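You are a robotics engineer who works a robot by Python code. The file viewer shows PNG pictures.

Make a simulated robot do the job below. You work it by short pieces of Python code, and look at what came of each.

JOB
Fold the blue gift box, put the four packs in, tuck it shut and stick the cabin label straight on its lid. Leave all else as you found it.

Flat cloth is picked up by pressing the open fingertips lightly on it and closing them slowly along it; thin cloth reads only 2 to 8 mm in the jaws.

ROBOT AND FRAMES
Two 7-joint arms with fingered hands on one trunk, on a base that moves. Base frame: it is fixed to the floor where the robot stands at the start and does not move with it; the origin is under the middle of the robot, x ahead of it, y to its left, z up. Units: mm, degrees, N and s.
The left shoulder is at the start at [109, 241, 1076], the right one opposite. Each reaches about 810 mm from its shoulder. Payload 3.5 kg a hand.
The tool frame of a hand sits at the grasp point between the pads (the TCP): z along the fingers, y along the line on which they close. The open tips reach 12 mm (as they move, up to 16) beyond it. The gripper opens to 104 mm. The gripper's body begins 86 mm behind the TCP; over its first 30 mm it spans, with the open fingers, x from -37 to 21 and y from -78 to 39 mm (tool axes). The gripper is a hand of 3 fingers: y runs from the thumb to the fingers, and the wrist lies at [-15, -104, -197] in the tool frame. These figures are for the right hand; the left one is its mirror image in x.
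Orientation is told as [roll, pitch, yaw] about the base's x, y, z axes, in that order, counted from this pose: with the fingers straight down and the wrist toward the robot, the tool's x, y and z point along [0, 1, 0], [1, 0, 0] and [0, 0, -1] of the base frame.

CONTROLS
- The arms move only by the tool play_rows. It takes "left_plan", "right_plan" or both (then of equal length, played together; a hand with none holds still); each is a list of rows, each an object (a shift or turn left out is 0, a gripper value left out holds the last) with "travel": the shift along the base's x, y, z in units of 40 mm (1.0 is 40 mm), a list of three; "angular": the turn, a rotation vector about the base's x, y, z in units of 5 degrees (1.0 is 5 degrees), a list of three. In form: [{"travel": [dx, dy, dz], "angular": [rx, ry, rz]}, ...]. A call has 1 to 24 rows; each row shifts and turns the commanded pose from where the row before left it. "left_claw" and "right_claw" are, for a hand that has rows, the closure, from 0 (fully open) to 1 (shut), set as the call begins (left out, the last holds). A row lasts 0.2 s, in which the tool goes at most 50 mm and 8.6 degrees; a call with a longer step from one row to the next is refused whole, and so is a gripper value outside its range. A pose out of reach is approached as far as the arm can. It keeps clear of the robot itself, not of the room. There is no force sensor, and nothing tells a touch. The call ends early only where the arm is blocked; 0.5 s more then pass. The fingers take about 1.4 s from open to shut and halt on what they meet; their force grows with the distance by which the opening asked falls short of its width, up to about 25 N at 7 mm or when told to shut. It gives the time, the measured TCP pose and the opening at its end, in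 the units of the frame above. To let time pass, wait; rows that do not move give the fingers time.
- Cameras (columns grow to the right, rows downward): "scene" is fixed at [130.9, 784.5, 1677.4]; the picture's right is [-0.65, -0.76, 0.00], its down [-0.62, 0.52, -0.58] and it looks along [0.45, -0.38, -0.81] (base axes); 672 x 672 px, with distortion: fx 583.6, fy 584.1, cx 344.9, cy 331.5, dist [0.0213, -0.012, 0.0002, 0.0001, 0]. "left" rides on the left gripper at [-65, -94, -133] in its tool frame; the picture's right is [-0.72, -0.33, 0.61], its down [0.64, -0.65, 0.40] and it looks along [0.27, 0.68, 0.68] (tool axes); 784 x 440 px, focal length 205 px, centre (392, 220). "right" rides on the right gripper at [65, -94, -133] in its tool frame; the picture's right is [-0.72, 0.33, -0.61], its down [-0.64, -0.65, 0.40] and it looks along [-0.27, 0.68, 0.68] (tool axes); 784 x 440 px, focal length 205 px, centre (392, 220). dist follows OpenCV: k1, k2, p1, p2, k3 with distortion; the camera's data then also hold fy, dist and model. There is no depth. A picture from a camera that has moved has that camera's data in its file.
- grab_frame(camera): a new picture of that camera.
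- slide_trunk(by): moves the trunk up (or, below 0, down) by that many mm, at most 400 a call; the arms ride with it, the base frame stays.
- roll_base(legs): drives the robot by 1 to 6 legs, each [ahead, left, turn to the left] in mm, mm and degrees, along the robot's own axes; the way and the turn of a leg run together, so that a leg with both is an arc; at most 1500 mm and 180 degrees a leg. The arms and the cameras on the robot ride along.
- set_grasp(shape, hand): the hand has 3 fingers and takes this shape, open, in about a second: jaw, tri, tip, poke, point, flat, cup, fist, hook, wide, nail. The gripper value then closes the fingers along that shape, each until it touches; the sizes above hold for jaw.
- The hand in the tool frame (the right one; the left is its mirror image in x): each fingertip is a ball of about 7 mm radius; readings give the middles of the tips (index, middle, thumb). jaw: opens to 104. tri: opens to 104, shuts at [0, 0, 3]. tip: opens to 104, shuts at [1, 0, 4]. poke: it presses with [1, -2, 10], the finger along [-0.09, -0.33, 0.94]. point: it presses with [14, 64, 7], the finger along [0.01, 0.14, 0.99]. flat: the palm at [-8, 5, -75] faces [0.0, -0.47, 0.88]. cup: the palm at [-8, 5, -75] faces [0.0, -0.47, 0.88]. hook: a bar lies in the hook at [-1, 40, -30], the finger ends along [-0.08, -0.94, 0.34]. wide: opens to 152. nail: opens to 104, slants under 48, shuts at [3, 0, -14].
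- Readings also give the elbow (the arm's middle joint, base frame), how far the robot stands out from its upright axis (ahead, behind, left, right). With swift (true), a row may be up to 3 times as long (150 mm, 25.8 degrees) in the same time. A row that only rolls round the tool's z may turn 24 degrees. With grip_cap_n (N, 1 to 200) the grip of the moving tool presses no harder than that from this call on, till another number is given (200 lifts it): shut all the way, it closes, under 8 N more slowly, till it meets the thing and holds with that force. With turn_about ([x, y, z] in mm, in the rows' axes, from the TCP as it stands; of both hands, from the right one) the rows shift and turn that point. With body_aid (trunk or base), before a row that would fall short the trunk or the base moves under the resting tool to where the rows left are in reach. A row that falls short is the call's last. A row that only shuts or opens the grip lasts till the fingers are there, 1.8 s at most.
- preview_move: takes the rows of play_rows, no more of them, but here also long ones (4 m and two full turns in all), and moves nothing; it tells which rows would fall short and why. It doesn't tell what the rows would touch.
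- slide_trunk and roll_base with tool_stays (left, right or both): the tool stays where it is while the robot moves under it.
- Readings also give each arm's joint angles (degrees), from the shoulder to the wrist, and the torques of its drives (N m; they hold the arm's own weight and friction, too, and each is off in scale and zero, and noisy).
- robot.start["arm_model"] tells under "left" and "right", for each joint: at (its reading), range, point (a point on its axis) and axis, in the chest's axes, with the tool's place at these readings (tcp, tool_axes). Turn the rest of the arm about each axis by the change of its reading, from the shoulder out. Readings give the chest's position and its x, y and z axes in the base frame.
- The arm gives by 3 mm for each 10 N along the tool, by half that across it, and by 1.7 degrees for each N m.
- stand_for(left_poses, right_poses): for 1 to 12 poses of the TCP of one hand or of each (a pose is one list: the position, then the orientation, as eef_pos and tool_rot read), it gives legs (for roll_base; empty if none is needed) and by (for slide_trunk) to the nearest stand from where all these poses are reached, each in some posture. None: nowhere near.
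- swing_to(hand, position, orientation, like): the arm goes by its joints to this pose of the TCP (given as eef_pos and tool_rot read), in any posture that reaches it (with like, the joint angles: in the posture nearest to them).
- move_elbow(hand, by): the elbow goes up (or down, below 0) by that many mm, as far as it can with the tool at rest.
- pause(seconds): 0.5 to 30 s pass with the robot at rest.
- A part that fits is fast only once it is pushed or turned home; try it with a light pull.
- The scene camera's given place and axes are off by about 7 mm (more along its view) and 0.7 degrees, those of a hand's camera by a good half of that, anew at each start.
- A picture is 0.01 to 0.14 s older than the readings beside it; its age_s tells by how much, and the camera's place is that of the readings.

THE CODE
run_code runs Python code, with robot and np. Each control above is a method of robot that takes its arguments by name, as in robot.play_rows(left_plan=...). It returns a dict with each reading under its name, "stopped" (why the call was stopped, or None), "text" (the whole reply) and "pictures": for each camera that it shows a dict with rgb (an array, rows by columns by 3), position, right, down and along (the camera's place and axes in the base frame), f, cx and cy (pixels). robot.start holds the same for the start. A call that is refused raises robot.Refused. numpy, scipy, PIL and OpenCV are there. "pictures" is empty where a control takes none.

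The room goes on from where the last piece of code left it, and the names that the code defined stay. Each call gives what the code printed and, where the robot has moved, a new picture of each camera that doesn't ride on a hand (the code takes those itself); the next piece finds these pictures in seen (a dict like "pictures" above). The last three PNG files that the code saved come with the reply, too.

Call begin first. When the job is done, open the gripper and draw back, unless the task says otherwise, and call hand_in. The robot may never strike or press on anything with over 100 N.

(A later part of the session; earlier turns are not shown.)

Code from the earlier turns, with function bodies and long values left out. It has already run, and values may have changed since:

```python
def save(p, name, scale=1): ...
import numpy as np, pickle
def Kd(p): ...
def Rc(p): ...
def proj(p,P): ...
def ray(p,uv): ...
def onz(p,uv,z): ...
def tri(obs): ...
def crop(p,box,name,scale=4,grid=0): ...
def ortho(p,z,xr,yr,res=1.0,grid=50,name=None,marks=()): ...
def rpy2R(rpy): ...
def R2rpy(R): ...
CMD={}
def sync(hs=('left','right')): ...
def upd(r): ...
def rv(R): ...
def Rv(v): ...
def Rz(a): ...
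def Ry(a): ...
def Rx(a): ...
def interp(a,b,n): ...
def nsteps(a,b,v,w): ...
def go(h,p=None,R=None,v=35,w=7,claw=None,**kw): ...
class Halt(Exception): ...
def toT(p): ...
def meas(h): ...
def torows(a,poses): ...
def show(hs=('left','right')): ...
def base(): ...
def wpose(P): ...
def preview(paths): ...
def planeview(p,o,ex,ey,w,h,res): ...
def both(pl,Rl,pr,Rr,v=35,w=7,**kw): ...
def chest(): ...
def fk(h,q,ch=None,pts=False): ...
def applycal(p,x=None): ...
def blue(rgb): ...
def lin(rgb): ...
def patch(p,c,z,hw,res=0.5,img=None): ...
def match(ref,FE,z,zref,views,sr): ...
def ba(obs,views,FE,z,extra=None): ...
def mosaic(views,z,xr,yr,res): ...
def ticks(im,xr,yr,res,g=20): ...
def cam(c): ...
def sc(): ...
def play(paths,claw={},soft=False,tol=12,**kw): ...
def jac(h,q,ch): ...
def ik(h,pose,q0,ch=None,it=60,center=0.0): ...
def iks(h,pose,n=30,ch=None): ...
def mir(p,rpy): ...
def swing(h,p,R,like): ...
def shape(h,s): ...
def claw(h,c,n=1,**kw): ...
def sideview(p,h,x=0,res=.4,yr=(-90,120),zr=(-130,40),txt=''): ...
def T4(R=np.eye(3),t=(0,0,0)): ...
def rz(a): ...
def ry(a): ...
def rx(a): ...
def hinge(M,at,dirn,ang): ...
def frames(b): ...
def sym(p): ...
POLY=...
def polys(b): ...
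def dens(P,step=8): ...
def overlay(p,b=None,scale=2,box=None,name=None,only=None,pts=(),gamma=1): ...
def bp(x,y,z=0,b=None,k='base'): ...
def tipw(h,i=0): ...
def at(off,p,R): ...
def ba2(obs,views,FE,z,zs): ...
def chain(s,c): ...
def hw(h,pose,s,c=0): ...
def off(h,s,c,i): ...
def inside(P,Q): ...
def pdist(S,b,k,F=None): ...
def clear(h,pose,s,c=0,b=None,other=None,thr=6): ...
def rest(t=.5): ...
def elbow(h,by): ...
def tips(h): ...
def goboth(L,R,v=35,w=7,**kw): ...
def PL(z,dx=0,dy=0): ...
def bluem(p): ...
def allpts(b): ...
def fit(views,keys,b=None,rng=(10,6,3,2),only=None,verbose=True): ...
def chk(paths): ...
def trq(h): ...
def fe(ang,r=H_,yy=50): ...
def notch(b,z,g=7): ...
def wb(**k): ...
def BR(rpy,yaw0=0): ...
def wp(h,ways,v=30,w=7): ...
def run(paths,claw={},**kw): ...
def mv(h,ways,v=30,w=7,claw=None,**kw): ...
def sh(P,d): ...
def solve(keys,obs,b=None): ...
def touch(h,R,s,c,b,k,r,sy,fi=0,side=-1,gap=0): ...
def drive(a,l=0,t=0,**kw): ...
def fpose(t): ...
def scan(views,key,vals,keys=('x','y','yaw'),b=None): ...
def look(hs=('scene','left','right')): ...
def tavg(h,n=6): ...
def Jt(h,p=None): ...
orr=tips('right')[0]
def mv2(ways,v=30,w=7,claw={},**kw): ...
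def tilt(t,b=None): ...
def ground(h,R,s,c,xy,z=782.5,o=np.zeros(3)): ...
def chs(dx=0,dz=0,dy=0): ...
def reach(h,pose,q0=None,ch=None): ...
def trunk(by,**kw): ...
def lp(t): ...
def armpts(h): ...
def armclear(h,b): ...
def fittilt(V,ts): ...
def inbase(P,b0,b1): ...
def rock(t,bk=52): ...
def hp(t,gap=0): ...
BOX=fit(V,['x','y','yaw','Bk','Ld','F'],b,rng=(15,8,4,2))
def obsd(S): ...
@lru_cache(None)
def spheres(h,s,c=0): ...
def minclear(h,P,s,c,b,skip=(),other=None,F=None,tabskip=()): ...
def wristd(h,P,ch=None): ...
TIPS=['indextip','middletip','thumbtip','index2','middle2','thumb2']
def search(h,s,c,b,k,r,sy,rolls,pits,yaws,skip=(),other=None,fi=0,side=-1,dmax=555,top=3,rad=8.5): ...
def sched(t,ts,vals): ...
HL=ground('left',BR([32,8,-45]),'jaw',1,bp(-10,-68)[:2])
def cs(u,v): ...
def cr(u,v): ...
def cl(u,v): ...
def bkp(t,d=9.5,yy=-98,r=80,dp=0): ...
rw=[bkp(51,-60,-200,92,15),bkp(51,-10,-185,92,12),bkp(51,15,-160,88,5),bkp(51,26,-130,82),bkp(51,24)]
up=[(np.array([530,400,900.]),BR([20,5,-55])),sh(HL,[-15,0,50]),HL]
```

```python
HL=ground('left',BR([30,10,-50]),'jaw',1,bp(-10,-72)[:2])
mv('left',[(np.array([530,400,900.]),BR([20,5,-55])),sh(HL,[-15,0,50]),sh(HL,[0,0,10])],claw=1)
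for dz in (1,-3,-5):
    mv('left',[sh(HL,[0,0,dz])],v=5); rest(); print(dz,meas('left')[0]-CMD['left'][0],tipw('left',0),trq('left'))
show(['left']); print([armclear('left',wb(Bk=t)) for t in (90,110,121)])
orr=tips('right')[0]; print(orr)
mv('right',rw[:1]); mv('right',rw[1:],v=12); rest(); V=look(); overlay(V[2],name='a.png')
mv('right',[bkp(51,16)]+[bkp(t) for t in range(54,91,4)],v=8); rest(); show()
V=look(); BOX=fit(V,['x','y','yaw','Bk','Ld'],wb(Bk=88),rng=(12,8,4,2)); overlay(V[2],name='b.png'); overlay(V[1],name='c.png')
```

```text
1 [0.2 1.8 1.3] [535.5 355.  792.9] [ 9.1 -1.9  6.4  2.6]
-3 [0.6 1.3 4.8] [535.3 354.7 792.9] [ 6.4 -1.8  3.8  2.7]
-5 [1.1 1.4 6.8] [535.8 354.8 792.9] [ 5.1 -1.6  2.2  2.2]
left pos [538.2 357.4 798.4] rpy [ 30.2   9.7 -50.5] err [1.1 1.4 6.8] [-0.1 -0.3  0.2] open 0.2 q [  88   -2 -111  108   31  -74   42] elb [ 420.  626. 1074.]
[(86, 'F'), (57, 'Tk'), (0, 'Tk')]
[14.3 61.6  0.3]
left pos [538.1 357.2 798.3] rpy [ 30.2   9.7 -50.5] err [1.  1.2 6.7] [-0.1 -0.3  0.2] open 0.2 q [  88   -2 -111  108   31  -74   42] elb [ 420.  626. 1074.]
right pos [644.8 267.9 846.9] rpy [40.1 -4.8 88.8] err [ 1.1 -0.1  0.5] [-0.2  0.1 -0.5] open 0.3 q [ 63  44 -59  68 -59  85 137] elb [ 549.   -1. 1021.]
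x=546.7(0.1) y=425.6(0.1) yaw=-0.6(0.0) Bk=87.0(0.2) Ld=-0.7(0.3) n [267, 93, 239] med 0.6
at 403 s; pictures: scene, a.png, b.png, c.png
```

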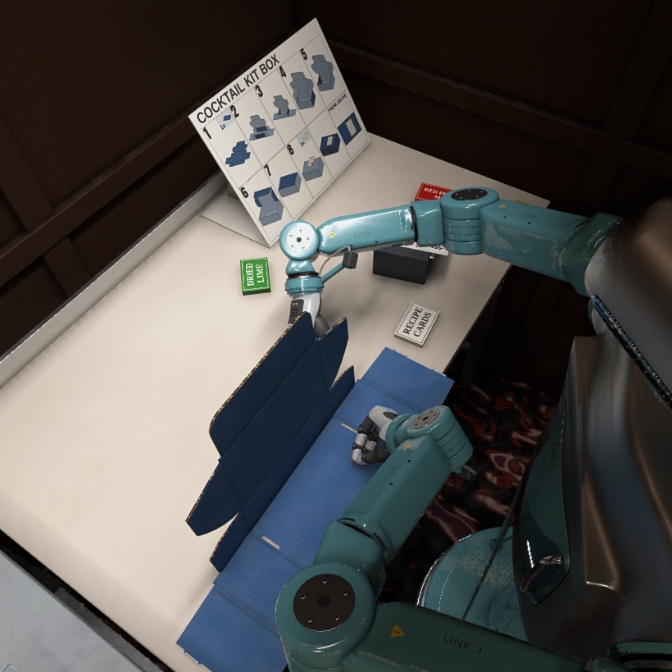

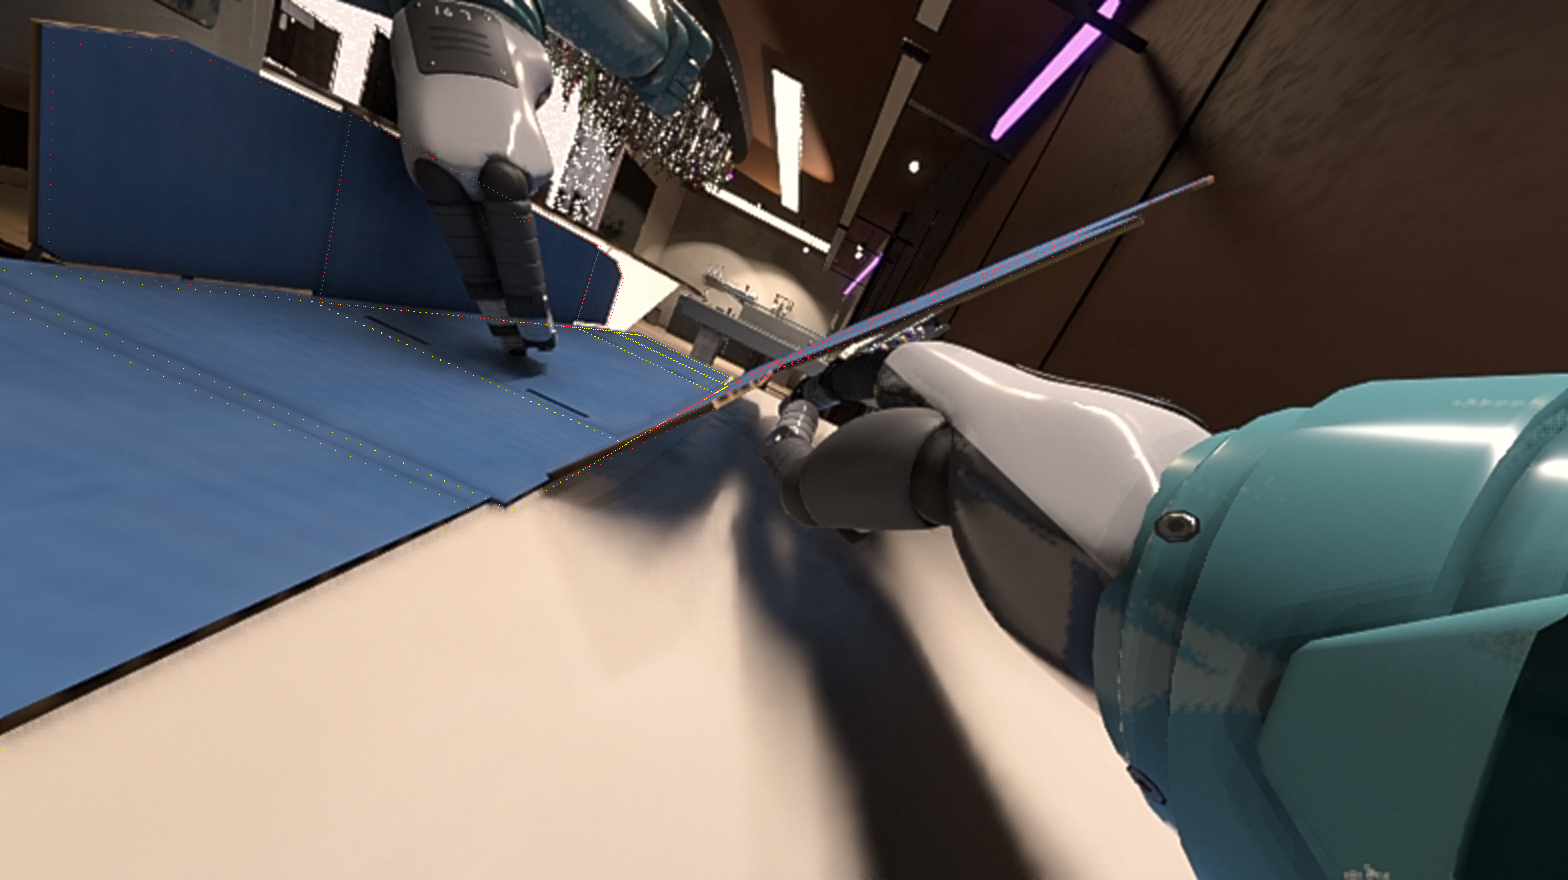

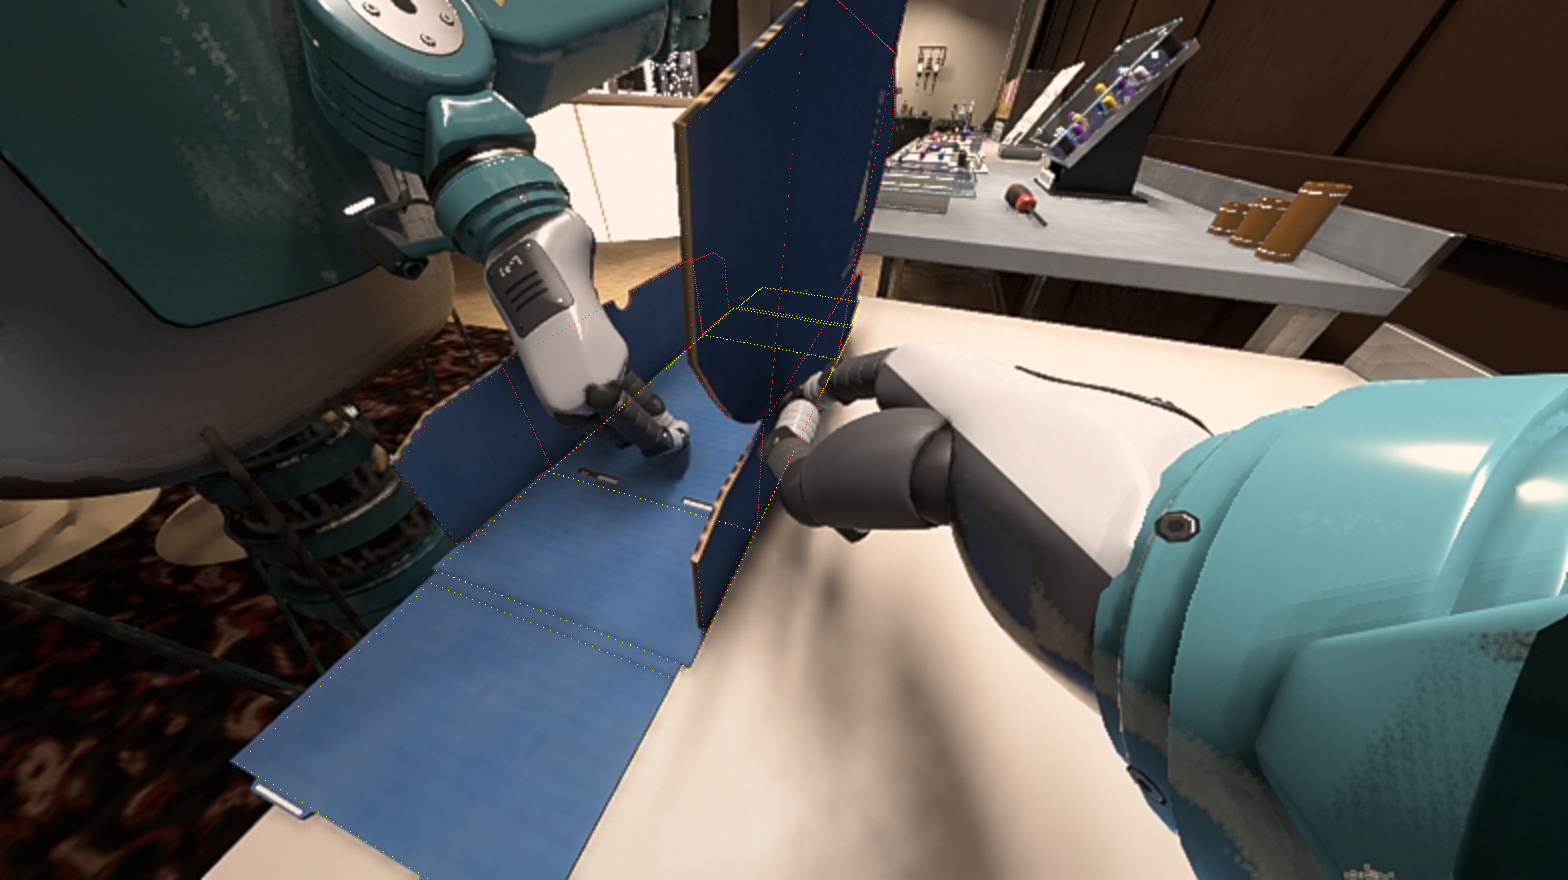

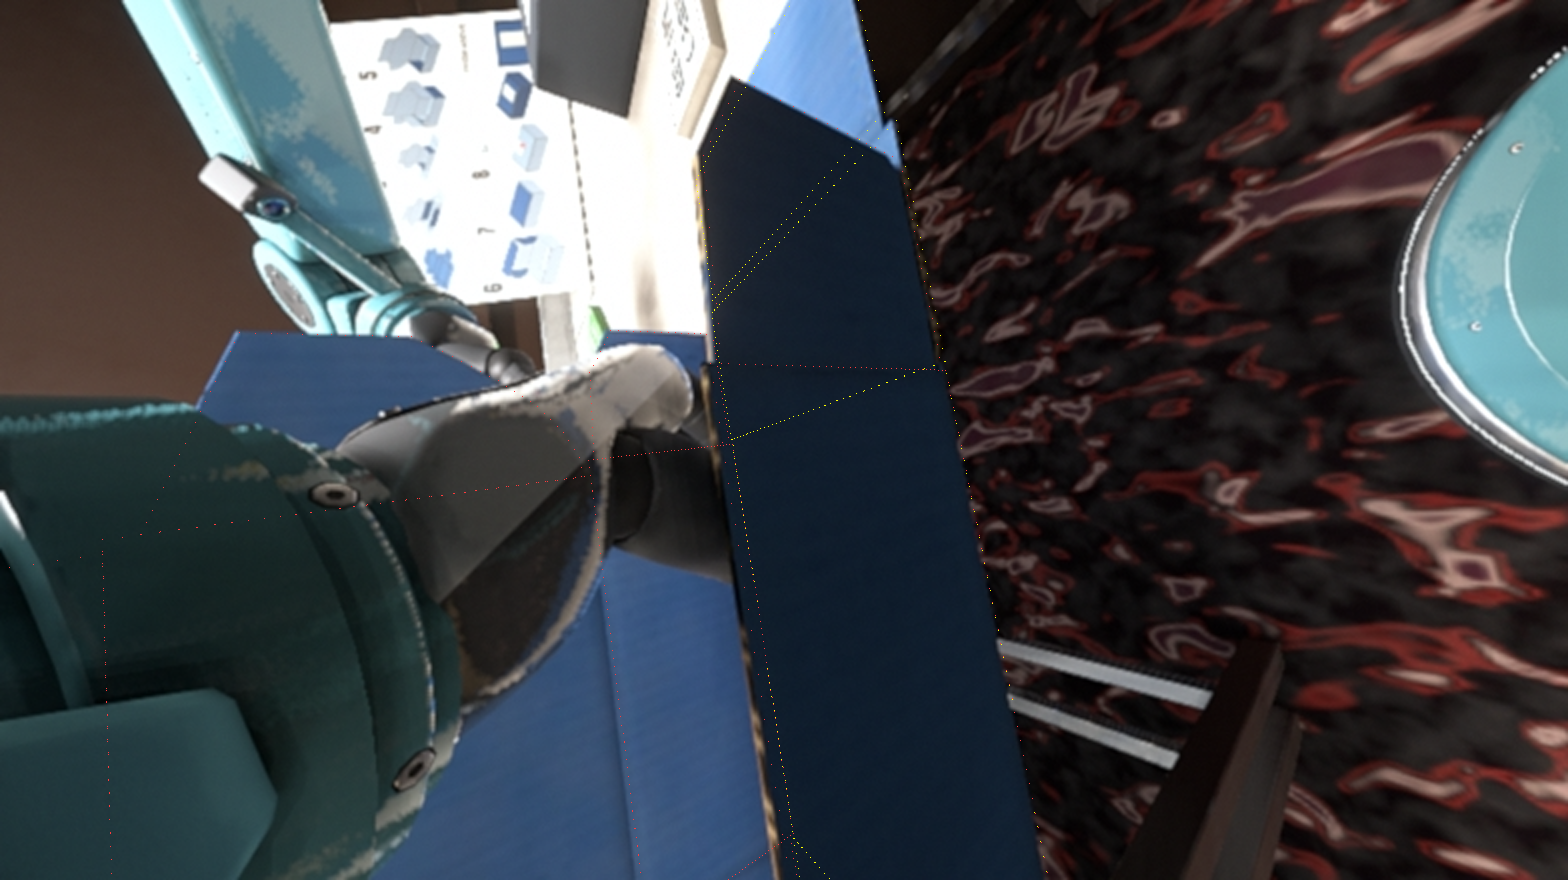

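```python
mv('right',[bkp(t) for t in range(94,119,4)],v=8); rest(1)
V=look(); b=fit(V,['x','y','yaw','Bk','Ld'],wb(Bk=115),rng=(12,8,4,2)); overlay(V[2],b,name='a.png'); show()
rest(9)
mv('right',[bkp(t) for t in range(114,73,-5)],v=8); rest(2)
V=look(); BOX=fit(V,['x','y','yaw','Bk','Ld','F'],scan(V,'Bk',np.arange(74,100,1.),b=b),rng=(8,4,2)); overlay(V[2],name='b.png')
```

```text
x=546.8(0.1) y=425.3(0.1) yaw=-0.5(0.0) Bk=117.5(0.4) Ld=-1.4(0.7) n [235, 86, 137] med 0.35
left pos [538.1 357.1 798.3] rpy [ 30.2   9.8 -50.5] err [1.  1.2 6.7] [-0.  -0.3  0.2] open 0.2 q [  88   -2 -111  108   31  -74   42] elb [ 420.  626. 1074.]
right pos [620.7 270.6 847.2] rpy [ 36.4  -0.1 102.8] err [ 1.9  0.9 -0.3] [ 0.1 -0.1 -0.2] open 95.8 q [ 67  41 -63  73 -64  91 135] elb [ 558.   13. 1027.]
x=543.0(0.1) y=426.3(0.1) yaw=-0.3(0.0) Bk=88.5(0.1) Ld=2.6(0.2) F=92.1(0.5) n [236, 37, 315] med 0.35
at 419 s; pictures: scene, a.png, b.png
```

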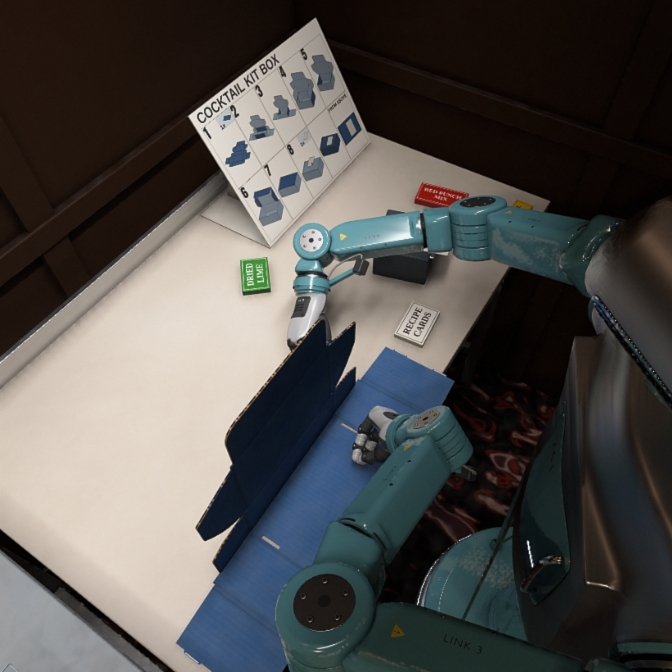

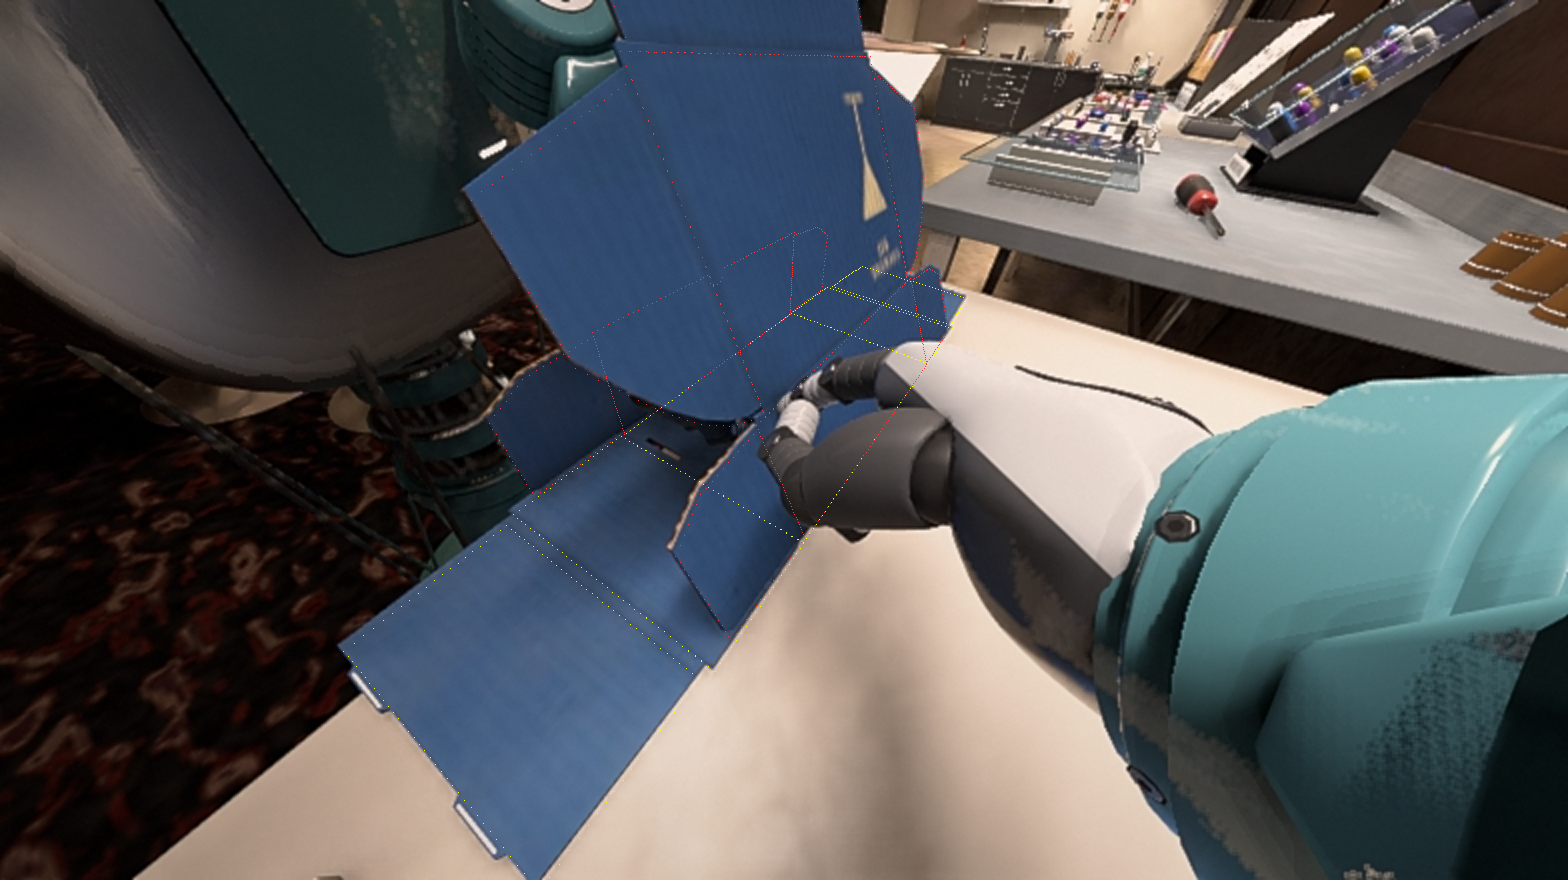

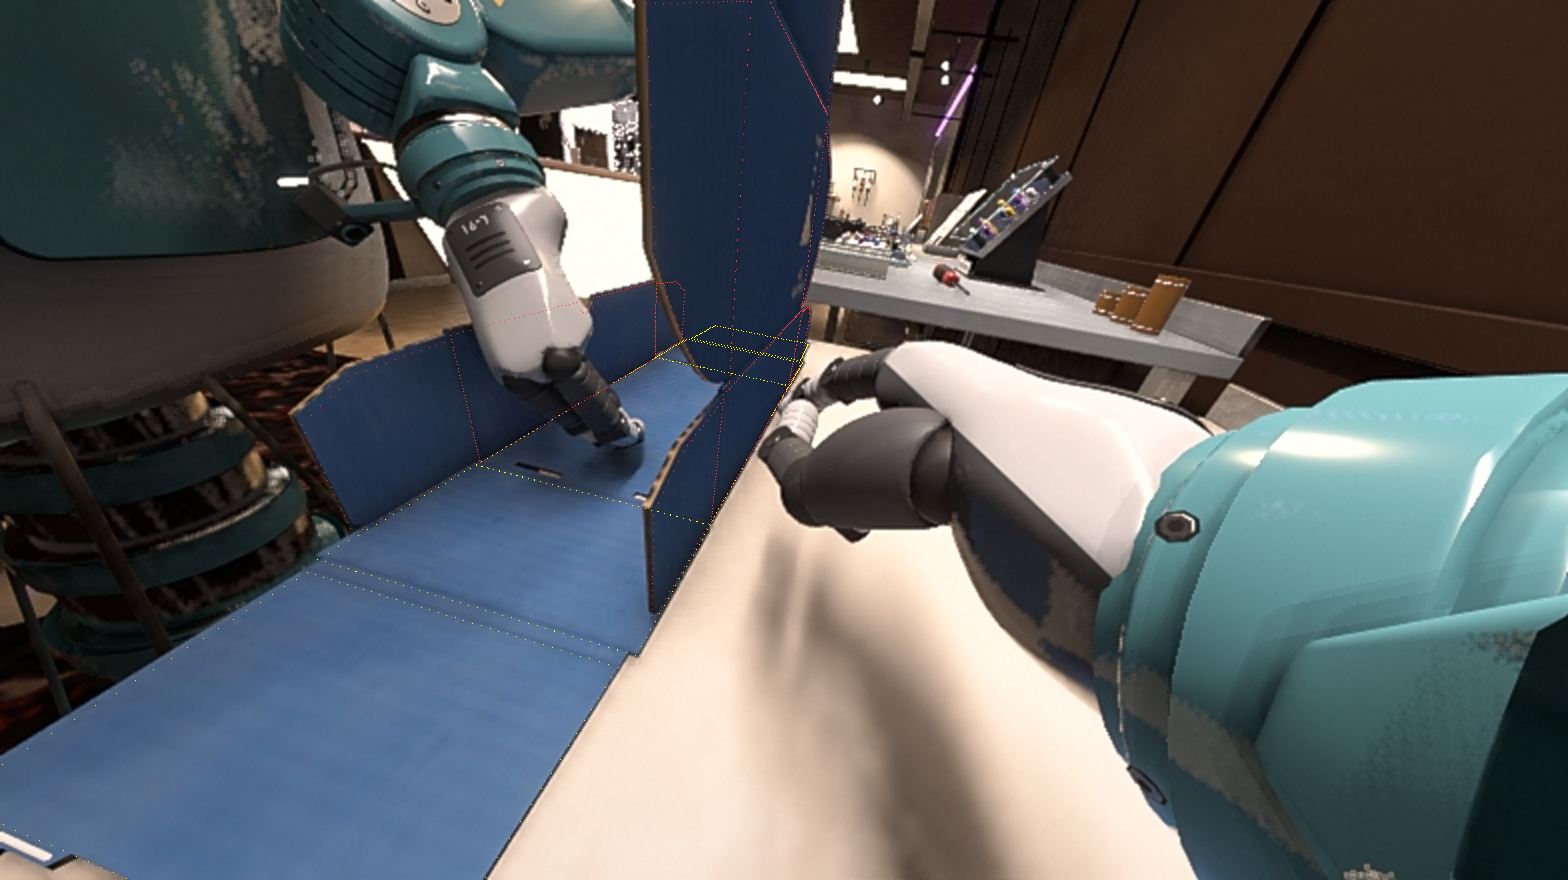

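```python
def pathclear(h,path,s,c=0,b=None,other=None):
    b=BOX if b is None else b; F=frames(b)
    return min((minclear(h,P,s,c,b,other=other,F=F)+(i,) for i,P in enumerate(path)))
rway=[sh(CMD['right'],[10,-70,25]),(np.array([640,100,930.]),BR([10,-25,80])),(np.array([560,90,950.]),BR([0,-25,70]))]
print(pathclear('right',wp('right',rway,v=10),'point'))
mv('right',rway,v=25)
lway=[sh(HL,[0,0,15]),sh(HL,[-5,0,60]),(np.array([520,430,910.]),BR([15,5,-55])),(np.array([480,560,930.]),BR([0,-10,-55]))]
print(pathclear('left',wp('left',lway,v=10),'jaw',1))
mv('left',lway,v=20); show()
drive(15,0,0); drive(0,0,-10); 
print([minclear(h,CMD[h],s,c,BOX) for h,s,c in (('left','jaw',1),('right','point',0))]); show()
```

```text
(25.6, 'Bk:indextip', 0)
(5.8, 'base:indextip', 0)
left pos [480.6 561.  931.2] rpy [  0.  -10.1 -55.1] err [0.6 1.  1.2] [-0.1 -0.1  0.2] open 0.2 q [ 94  63 -91 128  96 -41 -17] elb [ 195.  854. 1126.]
right pos [560.1  90.4 949.1] rpy [  0.5 -25.1  69.6] err [ 0.1  0.4 -0.9] [0.3 0.4 0.1] open 95.9 q [ 47 123 -74 131  11  33  58] elb [ 321. -168. 1265.]
base (array([150.3, 310.9]), 20.4) 
base (array([158.4, 309.1]), 10.2) 
[(52.7, 'Tk:palm'), (144.0, 'table:middle2')]
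left pos [533.2 502.4 931.2] rpy [  0.  -10.  -65.1] err [0. 0. 0.] [0. 0. 0.] open 0.2 q [ 94  63 -91 128  96 -41 -17] elb [ 303.  841. 1128.]
right pos [530.9  27.3 948.9] rpy [  0.3 -25.1  59.6] err [0. 0. 0.] [0. 0. 0.] open 95.9 q [ 47 123 -74 131  11  33  58] elb [ 250. -189. 1262.]
at 428 s; pictures: scene
```

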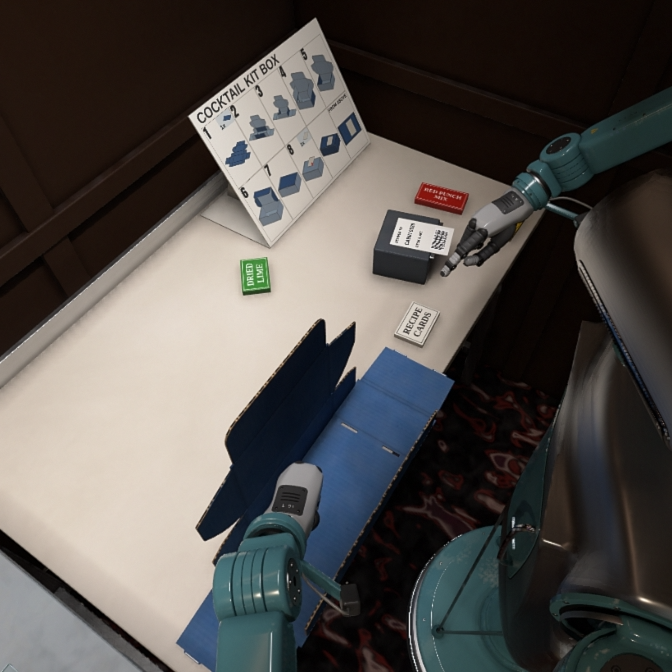

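```python
drive(-35,120,-10.2); trunk(40); show()
V=look(); BOX=fit(V,['x','y','yaw','Bk','Ld','F'],rng=(6,4,2)); overlay(V[1],name='a.png'); overlay(V[2],name='b.png')
def HOLD(h,x=-5,y=10,c=.3,yaw=75,press=5,roll=0):
    sg=1 if h=='left' else -1
    return sh(ground(h,BR([roll*sg,0,-yaw*sg]),'jaw',c,bp(x,sg*y)[:2]),[0,0,1-press])
HL=HOLD('left'); SLh=hw('left',HL,'jaw',.3); print(minclear('left',HL,'jaw',.3,BOX,[('base',TIPS)],tabskip=TIPS),reach('left',HL))
def earp(k,t,a=55,z=42,gap=0):
    h='right' if k[1]=='R' else 'left'; sg=1 if h=='right' else -1
    yaw=np.interp(t,[0,120],[100,82] if k[0]=='B' else [72,95])
    ys=np.sign(POLY[k][0][1])
    return touch(h,BR([0,-25,sg*yaw]),'point',0,wb(**{k:t}),k,a,ys*z,gap=gap)
for k in ('BR','FR'):
    for t in (-15,0,30,60,90,120):
        P=earp(k,t); print(k,t,P[0],clear('right',P,'point',0,wb(**{k:t}),SLh,thr=10),reach('right',P,[40,40,-60,100,30,-40,30]))
```

```text
base (array([107.8, 427.5]), 0.5) 
chest [ 158.1  427.6 1189.9] 
left pos [516.7 551.  971.4] rpy [ -0.   -9.9 -75.1] err [0. 0. 0.] [0. 0. 0.] open 0.2 q [ 63  58 -57 124  90 -57 -18] elb [ 333.  911. 1097.]
right pos [430.3  81.2 988. ] rpy [  0.4 -25.   49.4] err [0. 0. 0.] [0. 0. 0.] open 95.9 q [ 33 123 -66 130  22  34  49] elb [ 128.  -80. 1320.]
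x=546.7(0.1) y=426.8(0.2) yaw=-0.7(0.0) Bk=90.5(0.2) Ld=0.9(0.3) F=82.0(0.2) n [415, 357, 433] med 0.62
(13.9, 'base:middle1') q[ 52  26 -68  98  59 -57 -16] e0 m46
BR -15 [668.  204.3 797.2] BR:index1/0.0 q[  69   18  -38   10  100  -96 -119] e23 m8
BR 0 [652.5 200.1 797.1] BR:indextip/-0.0 q[  65   20  -34   17   97  -98 -116] e16 m15
BR 30 [620.  201.9 796.8] BR:indextip/0.5 q[  51   29  -31   43  103  -91 -103] e0 m24
BR 60 [592.4 218.  796.6] BR:indextip/0.5 q[ 39  34 -28  64 104 -82 -92] e0 m33
BR 90 [576.5 244.  796.6] BR:indextip/0.0 q[ 31  35 -25  77 102 -75 -84] e0 m40
BR 120 [575.3 271.6 796.6] BR:indextip/0.5 q[ 28  34 -25  83  98 -67 -78] e0 m48
FR -15 [430.6 203.1 793. ] FR:index1/0.2 q[ 31  78 -71 113 -21  24  61] e0 m31
FR 0 [447.7 197.9 795.4] FR:index2/0.4 q[ 34  77 -72 110 -23  26  65] e0 m34
FR 30 [482.5 200.6 799.5] FR:indextip/0.0 q[ 43  71 -74 102 -32  36  74] e0 m42
FR 60 [511.6 217.9 802.7] FR:indextip/0.0 q[ 14  43 -16  94 103 -70 -81] e0 m45
FR 90 [529.1 245.1 804.3] FR:indextip/0.0 q[ 24  40 -24  89 104 -73 -82] e0 m42
FR 120 [531.9 275.3 803.8] FR:indextip/0.0 q[ 30  38 -31  86 104 -74 -83] e0 m41
at 431 s; pictures: scene, a.png, b.png
```

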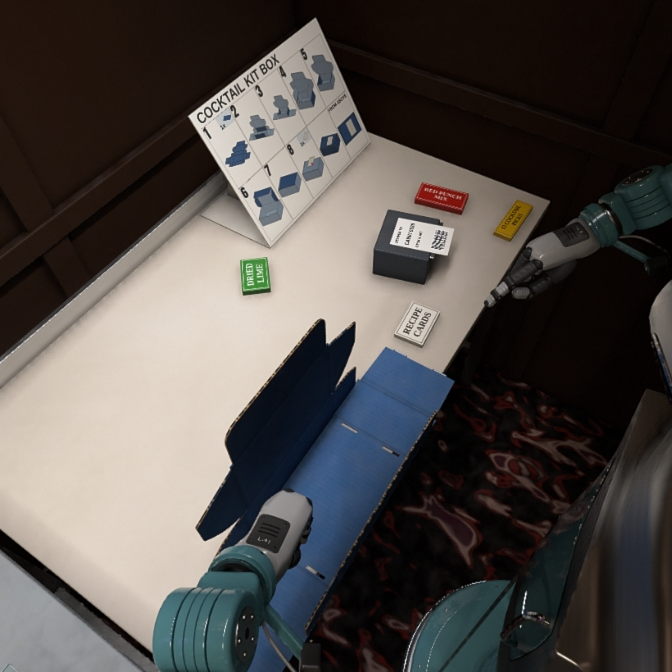

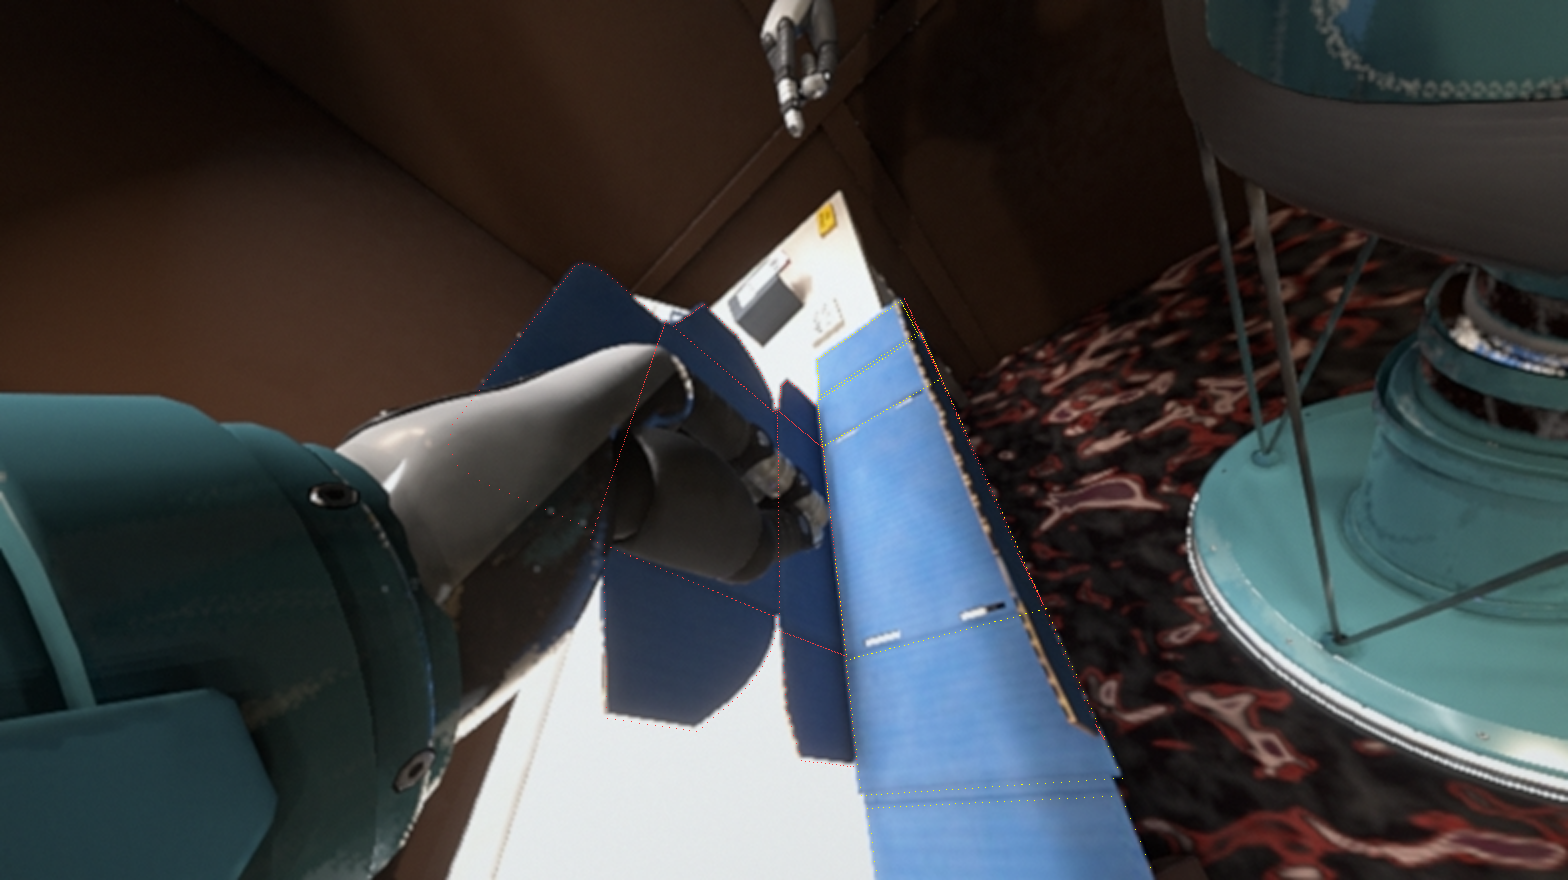

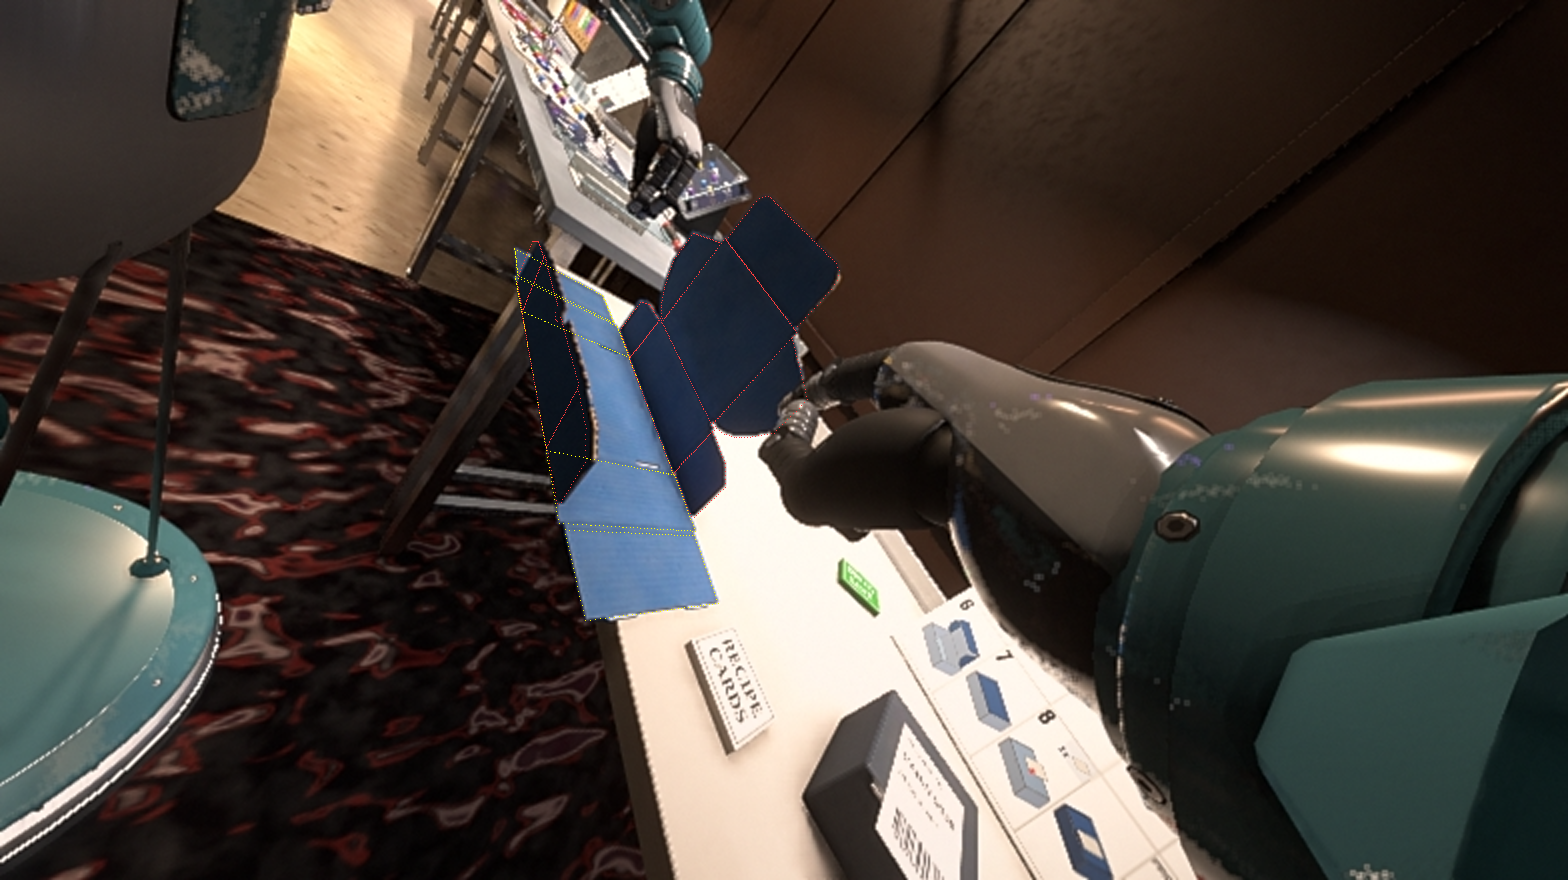

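```python
drive(60,0,0,tool_stays='both'); show()
tp=(np.array([520,130,930.]),BR([0,-25,75]))
q,e,m,_=ik('right',tp,[30,50,-30,100,100,-70,-80],center=1); print(q,e,m)
for q_,m_,e_ in iks('right',earp('BR',0)): print(q_.round(),round(m_),e_.round())
way=[sh(earp('BR',-15),[0,-70,70]),earp('BR',-15)]+[earp('BR',t) for t in range(0,121,10)]
print(chk({'right':wp('right',[tp]+way)}))
print(pathclear('right',wp('right',[tp]+way[:2],v=10),'point'))
print(chk({'left':wp('left',[sh(HL,[0,0,100]),HL])}),pathclear('left',wp('left',[sh(HL,[0,0,100]),sh(HL,[0,0,20])],v=10),'jaw',.3))
```

```text
base (array([166.2, 422.5]), 0.0) 
left pos [515.5 551.3 969.8] rpy [  0.1 -10.  -75.3] err [0. 0. 0.] [0. 0. 0.] open 0.2 q [ 60  65 -56 138  85 -53 -10] elb [ 363.  933. 1103.]
right pos [428.2  82.2 989. ] rpy [  0.2 -25.1  49.5] err [0. 0. 0.] [0. 0. 0.] open 95.9 q [ 38 132 -80 136  22  40  40] elb [ 152.  -59. 1342.]
[ -8.6  52.   21.7 114.7 112.9 -77.6 -65.5] 6.932929940013652e-06 29.282835365990493
[ 62.  41. -74.  51. -42.  79.  70.] 36 [ 442.   12. 1048.]
[  48.   33.  -34.   51.  107.  -92. -102.] 23 [ 425.   39. 1000.]
[ 85.  -2. 129.  51. 104. 107.  26.] 8 [ 528.  174. 1100.]
[  89.   33. -143.   51. -164.  -73. -135.] 0 [ 493.   36. 1124.]
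ok
(15.4, 'BR:indextip', 38)
ok (16.8, 'base:middletip', 22)
at 433 s; pictures: scene
```

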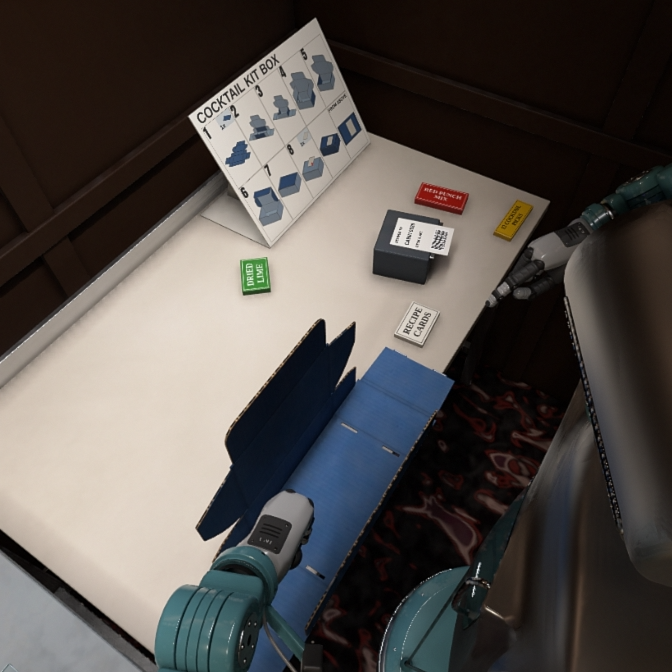

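```python
mv('left',[sh(HL,[0,0,100]),sh(HL,[0,0,15])],claw=.3); mv('left',[HL],v=6); rest(); show(['left'])
mv('right',[tp]+way[:2],v=25); show(['right'])
mv('right',[earp('BR',t) for t in range(-5,119,6)]+[earp('BR',119)],v=8); rest(1)
V=look(); b=fit(V,['x','y','yaw','BR'],wb(BR=116),rng=(8,4,2)); overlay(V[1],b,name='a.png'); show(); rest(3)
mv('right',[earp('BR',t) for t in range(110,59,-10)],v=12); rest(1)
V=look(); BOX=fit(V,['x','y','yaw','BR','Bk','F'],scan(V,'BR',np.arange(60,110,2.),b=b),rng=(6,4,2)); overlay(V[1],name='b.png'); overlay(V[2],name='c.png')
```

```text
left pos [541.6 436.5 794.6] rpy [ -0.   -0.4 -75.9] err [-0.2 -0.4  5.1] [-0.4 -0.1 -0.2] open 74.0 q [ 52  32 -76 111  52 -55  -3] elb [428. 802. 999.]
right pos [669.1 205.  795.9] rpy [  0.  -24.9  99.5] err [ 1.1  0.7 -1.3] [-0.1 -0.   0.2] open 95.9 q [ 54  31 -42  43 -69  91  74] elb [ 447.   46. 1016.]
x=543.4(0.1) y=427.4(0.2) yaw=-2.1(0.0) BR=-236.8(0.4) n [500, 92, 203] med 0.5
left pos [541.3 436.5 794.6] rpy [ -0.2  -0.4 -76. ] err [-0.5 -0.4  5.1] [-0.4  0.1 -0.3] open 72.6 q [ 52  32 -76 111  52 -55  -3] elb [431. 802. 998.]
right pos [574.5 269.9 798.2] rpy [  0.  -25.1  81.7] err [-0.8 -1.2  1.6] [ 0.1 -0.   0.2] open 95.9 q [ 23  48 -37  98 -72  53 103] elb [317. -28. 987.]
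x=543.4(0.1) y=428.3(0.1) yaw=-2.1(0.0) BR=91.0(0.6) Bk=87.3(0.0) F=82.4(0.1) n [514, 100, 268] med 0.55
at 452 s; pictures: scene, a.png, b.png, c.png
```

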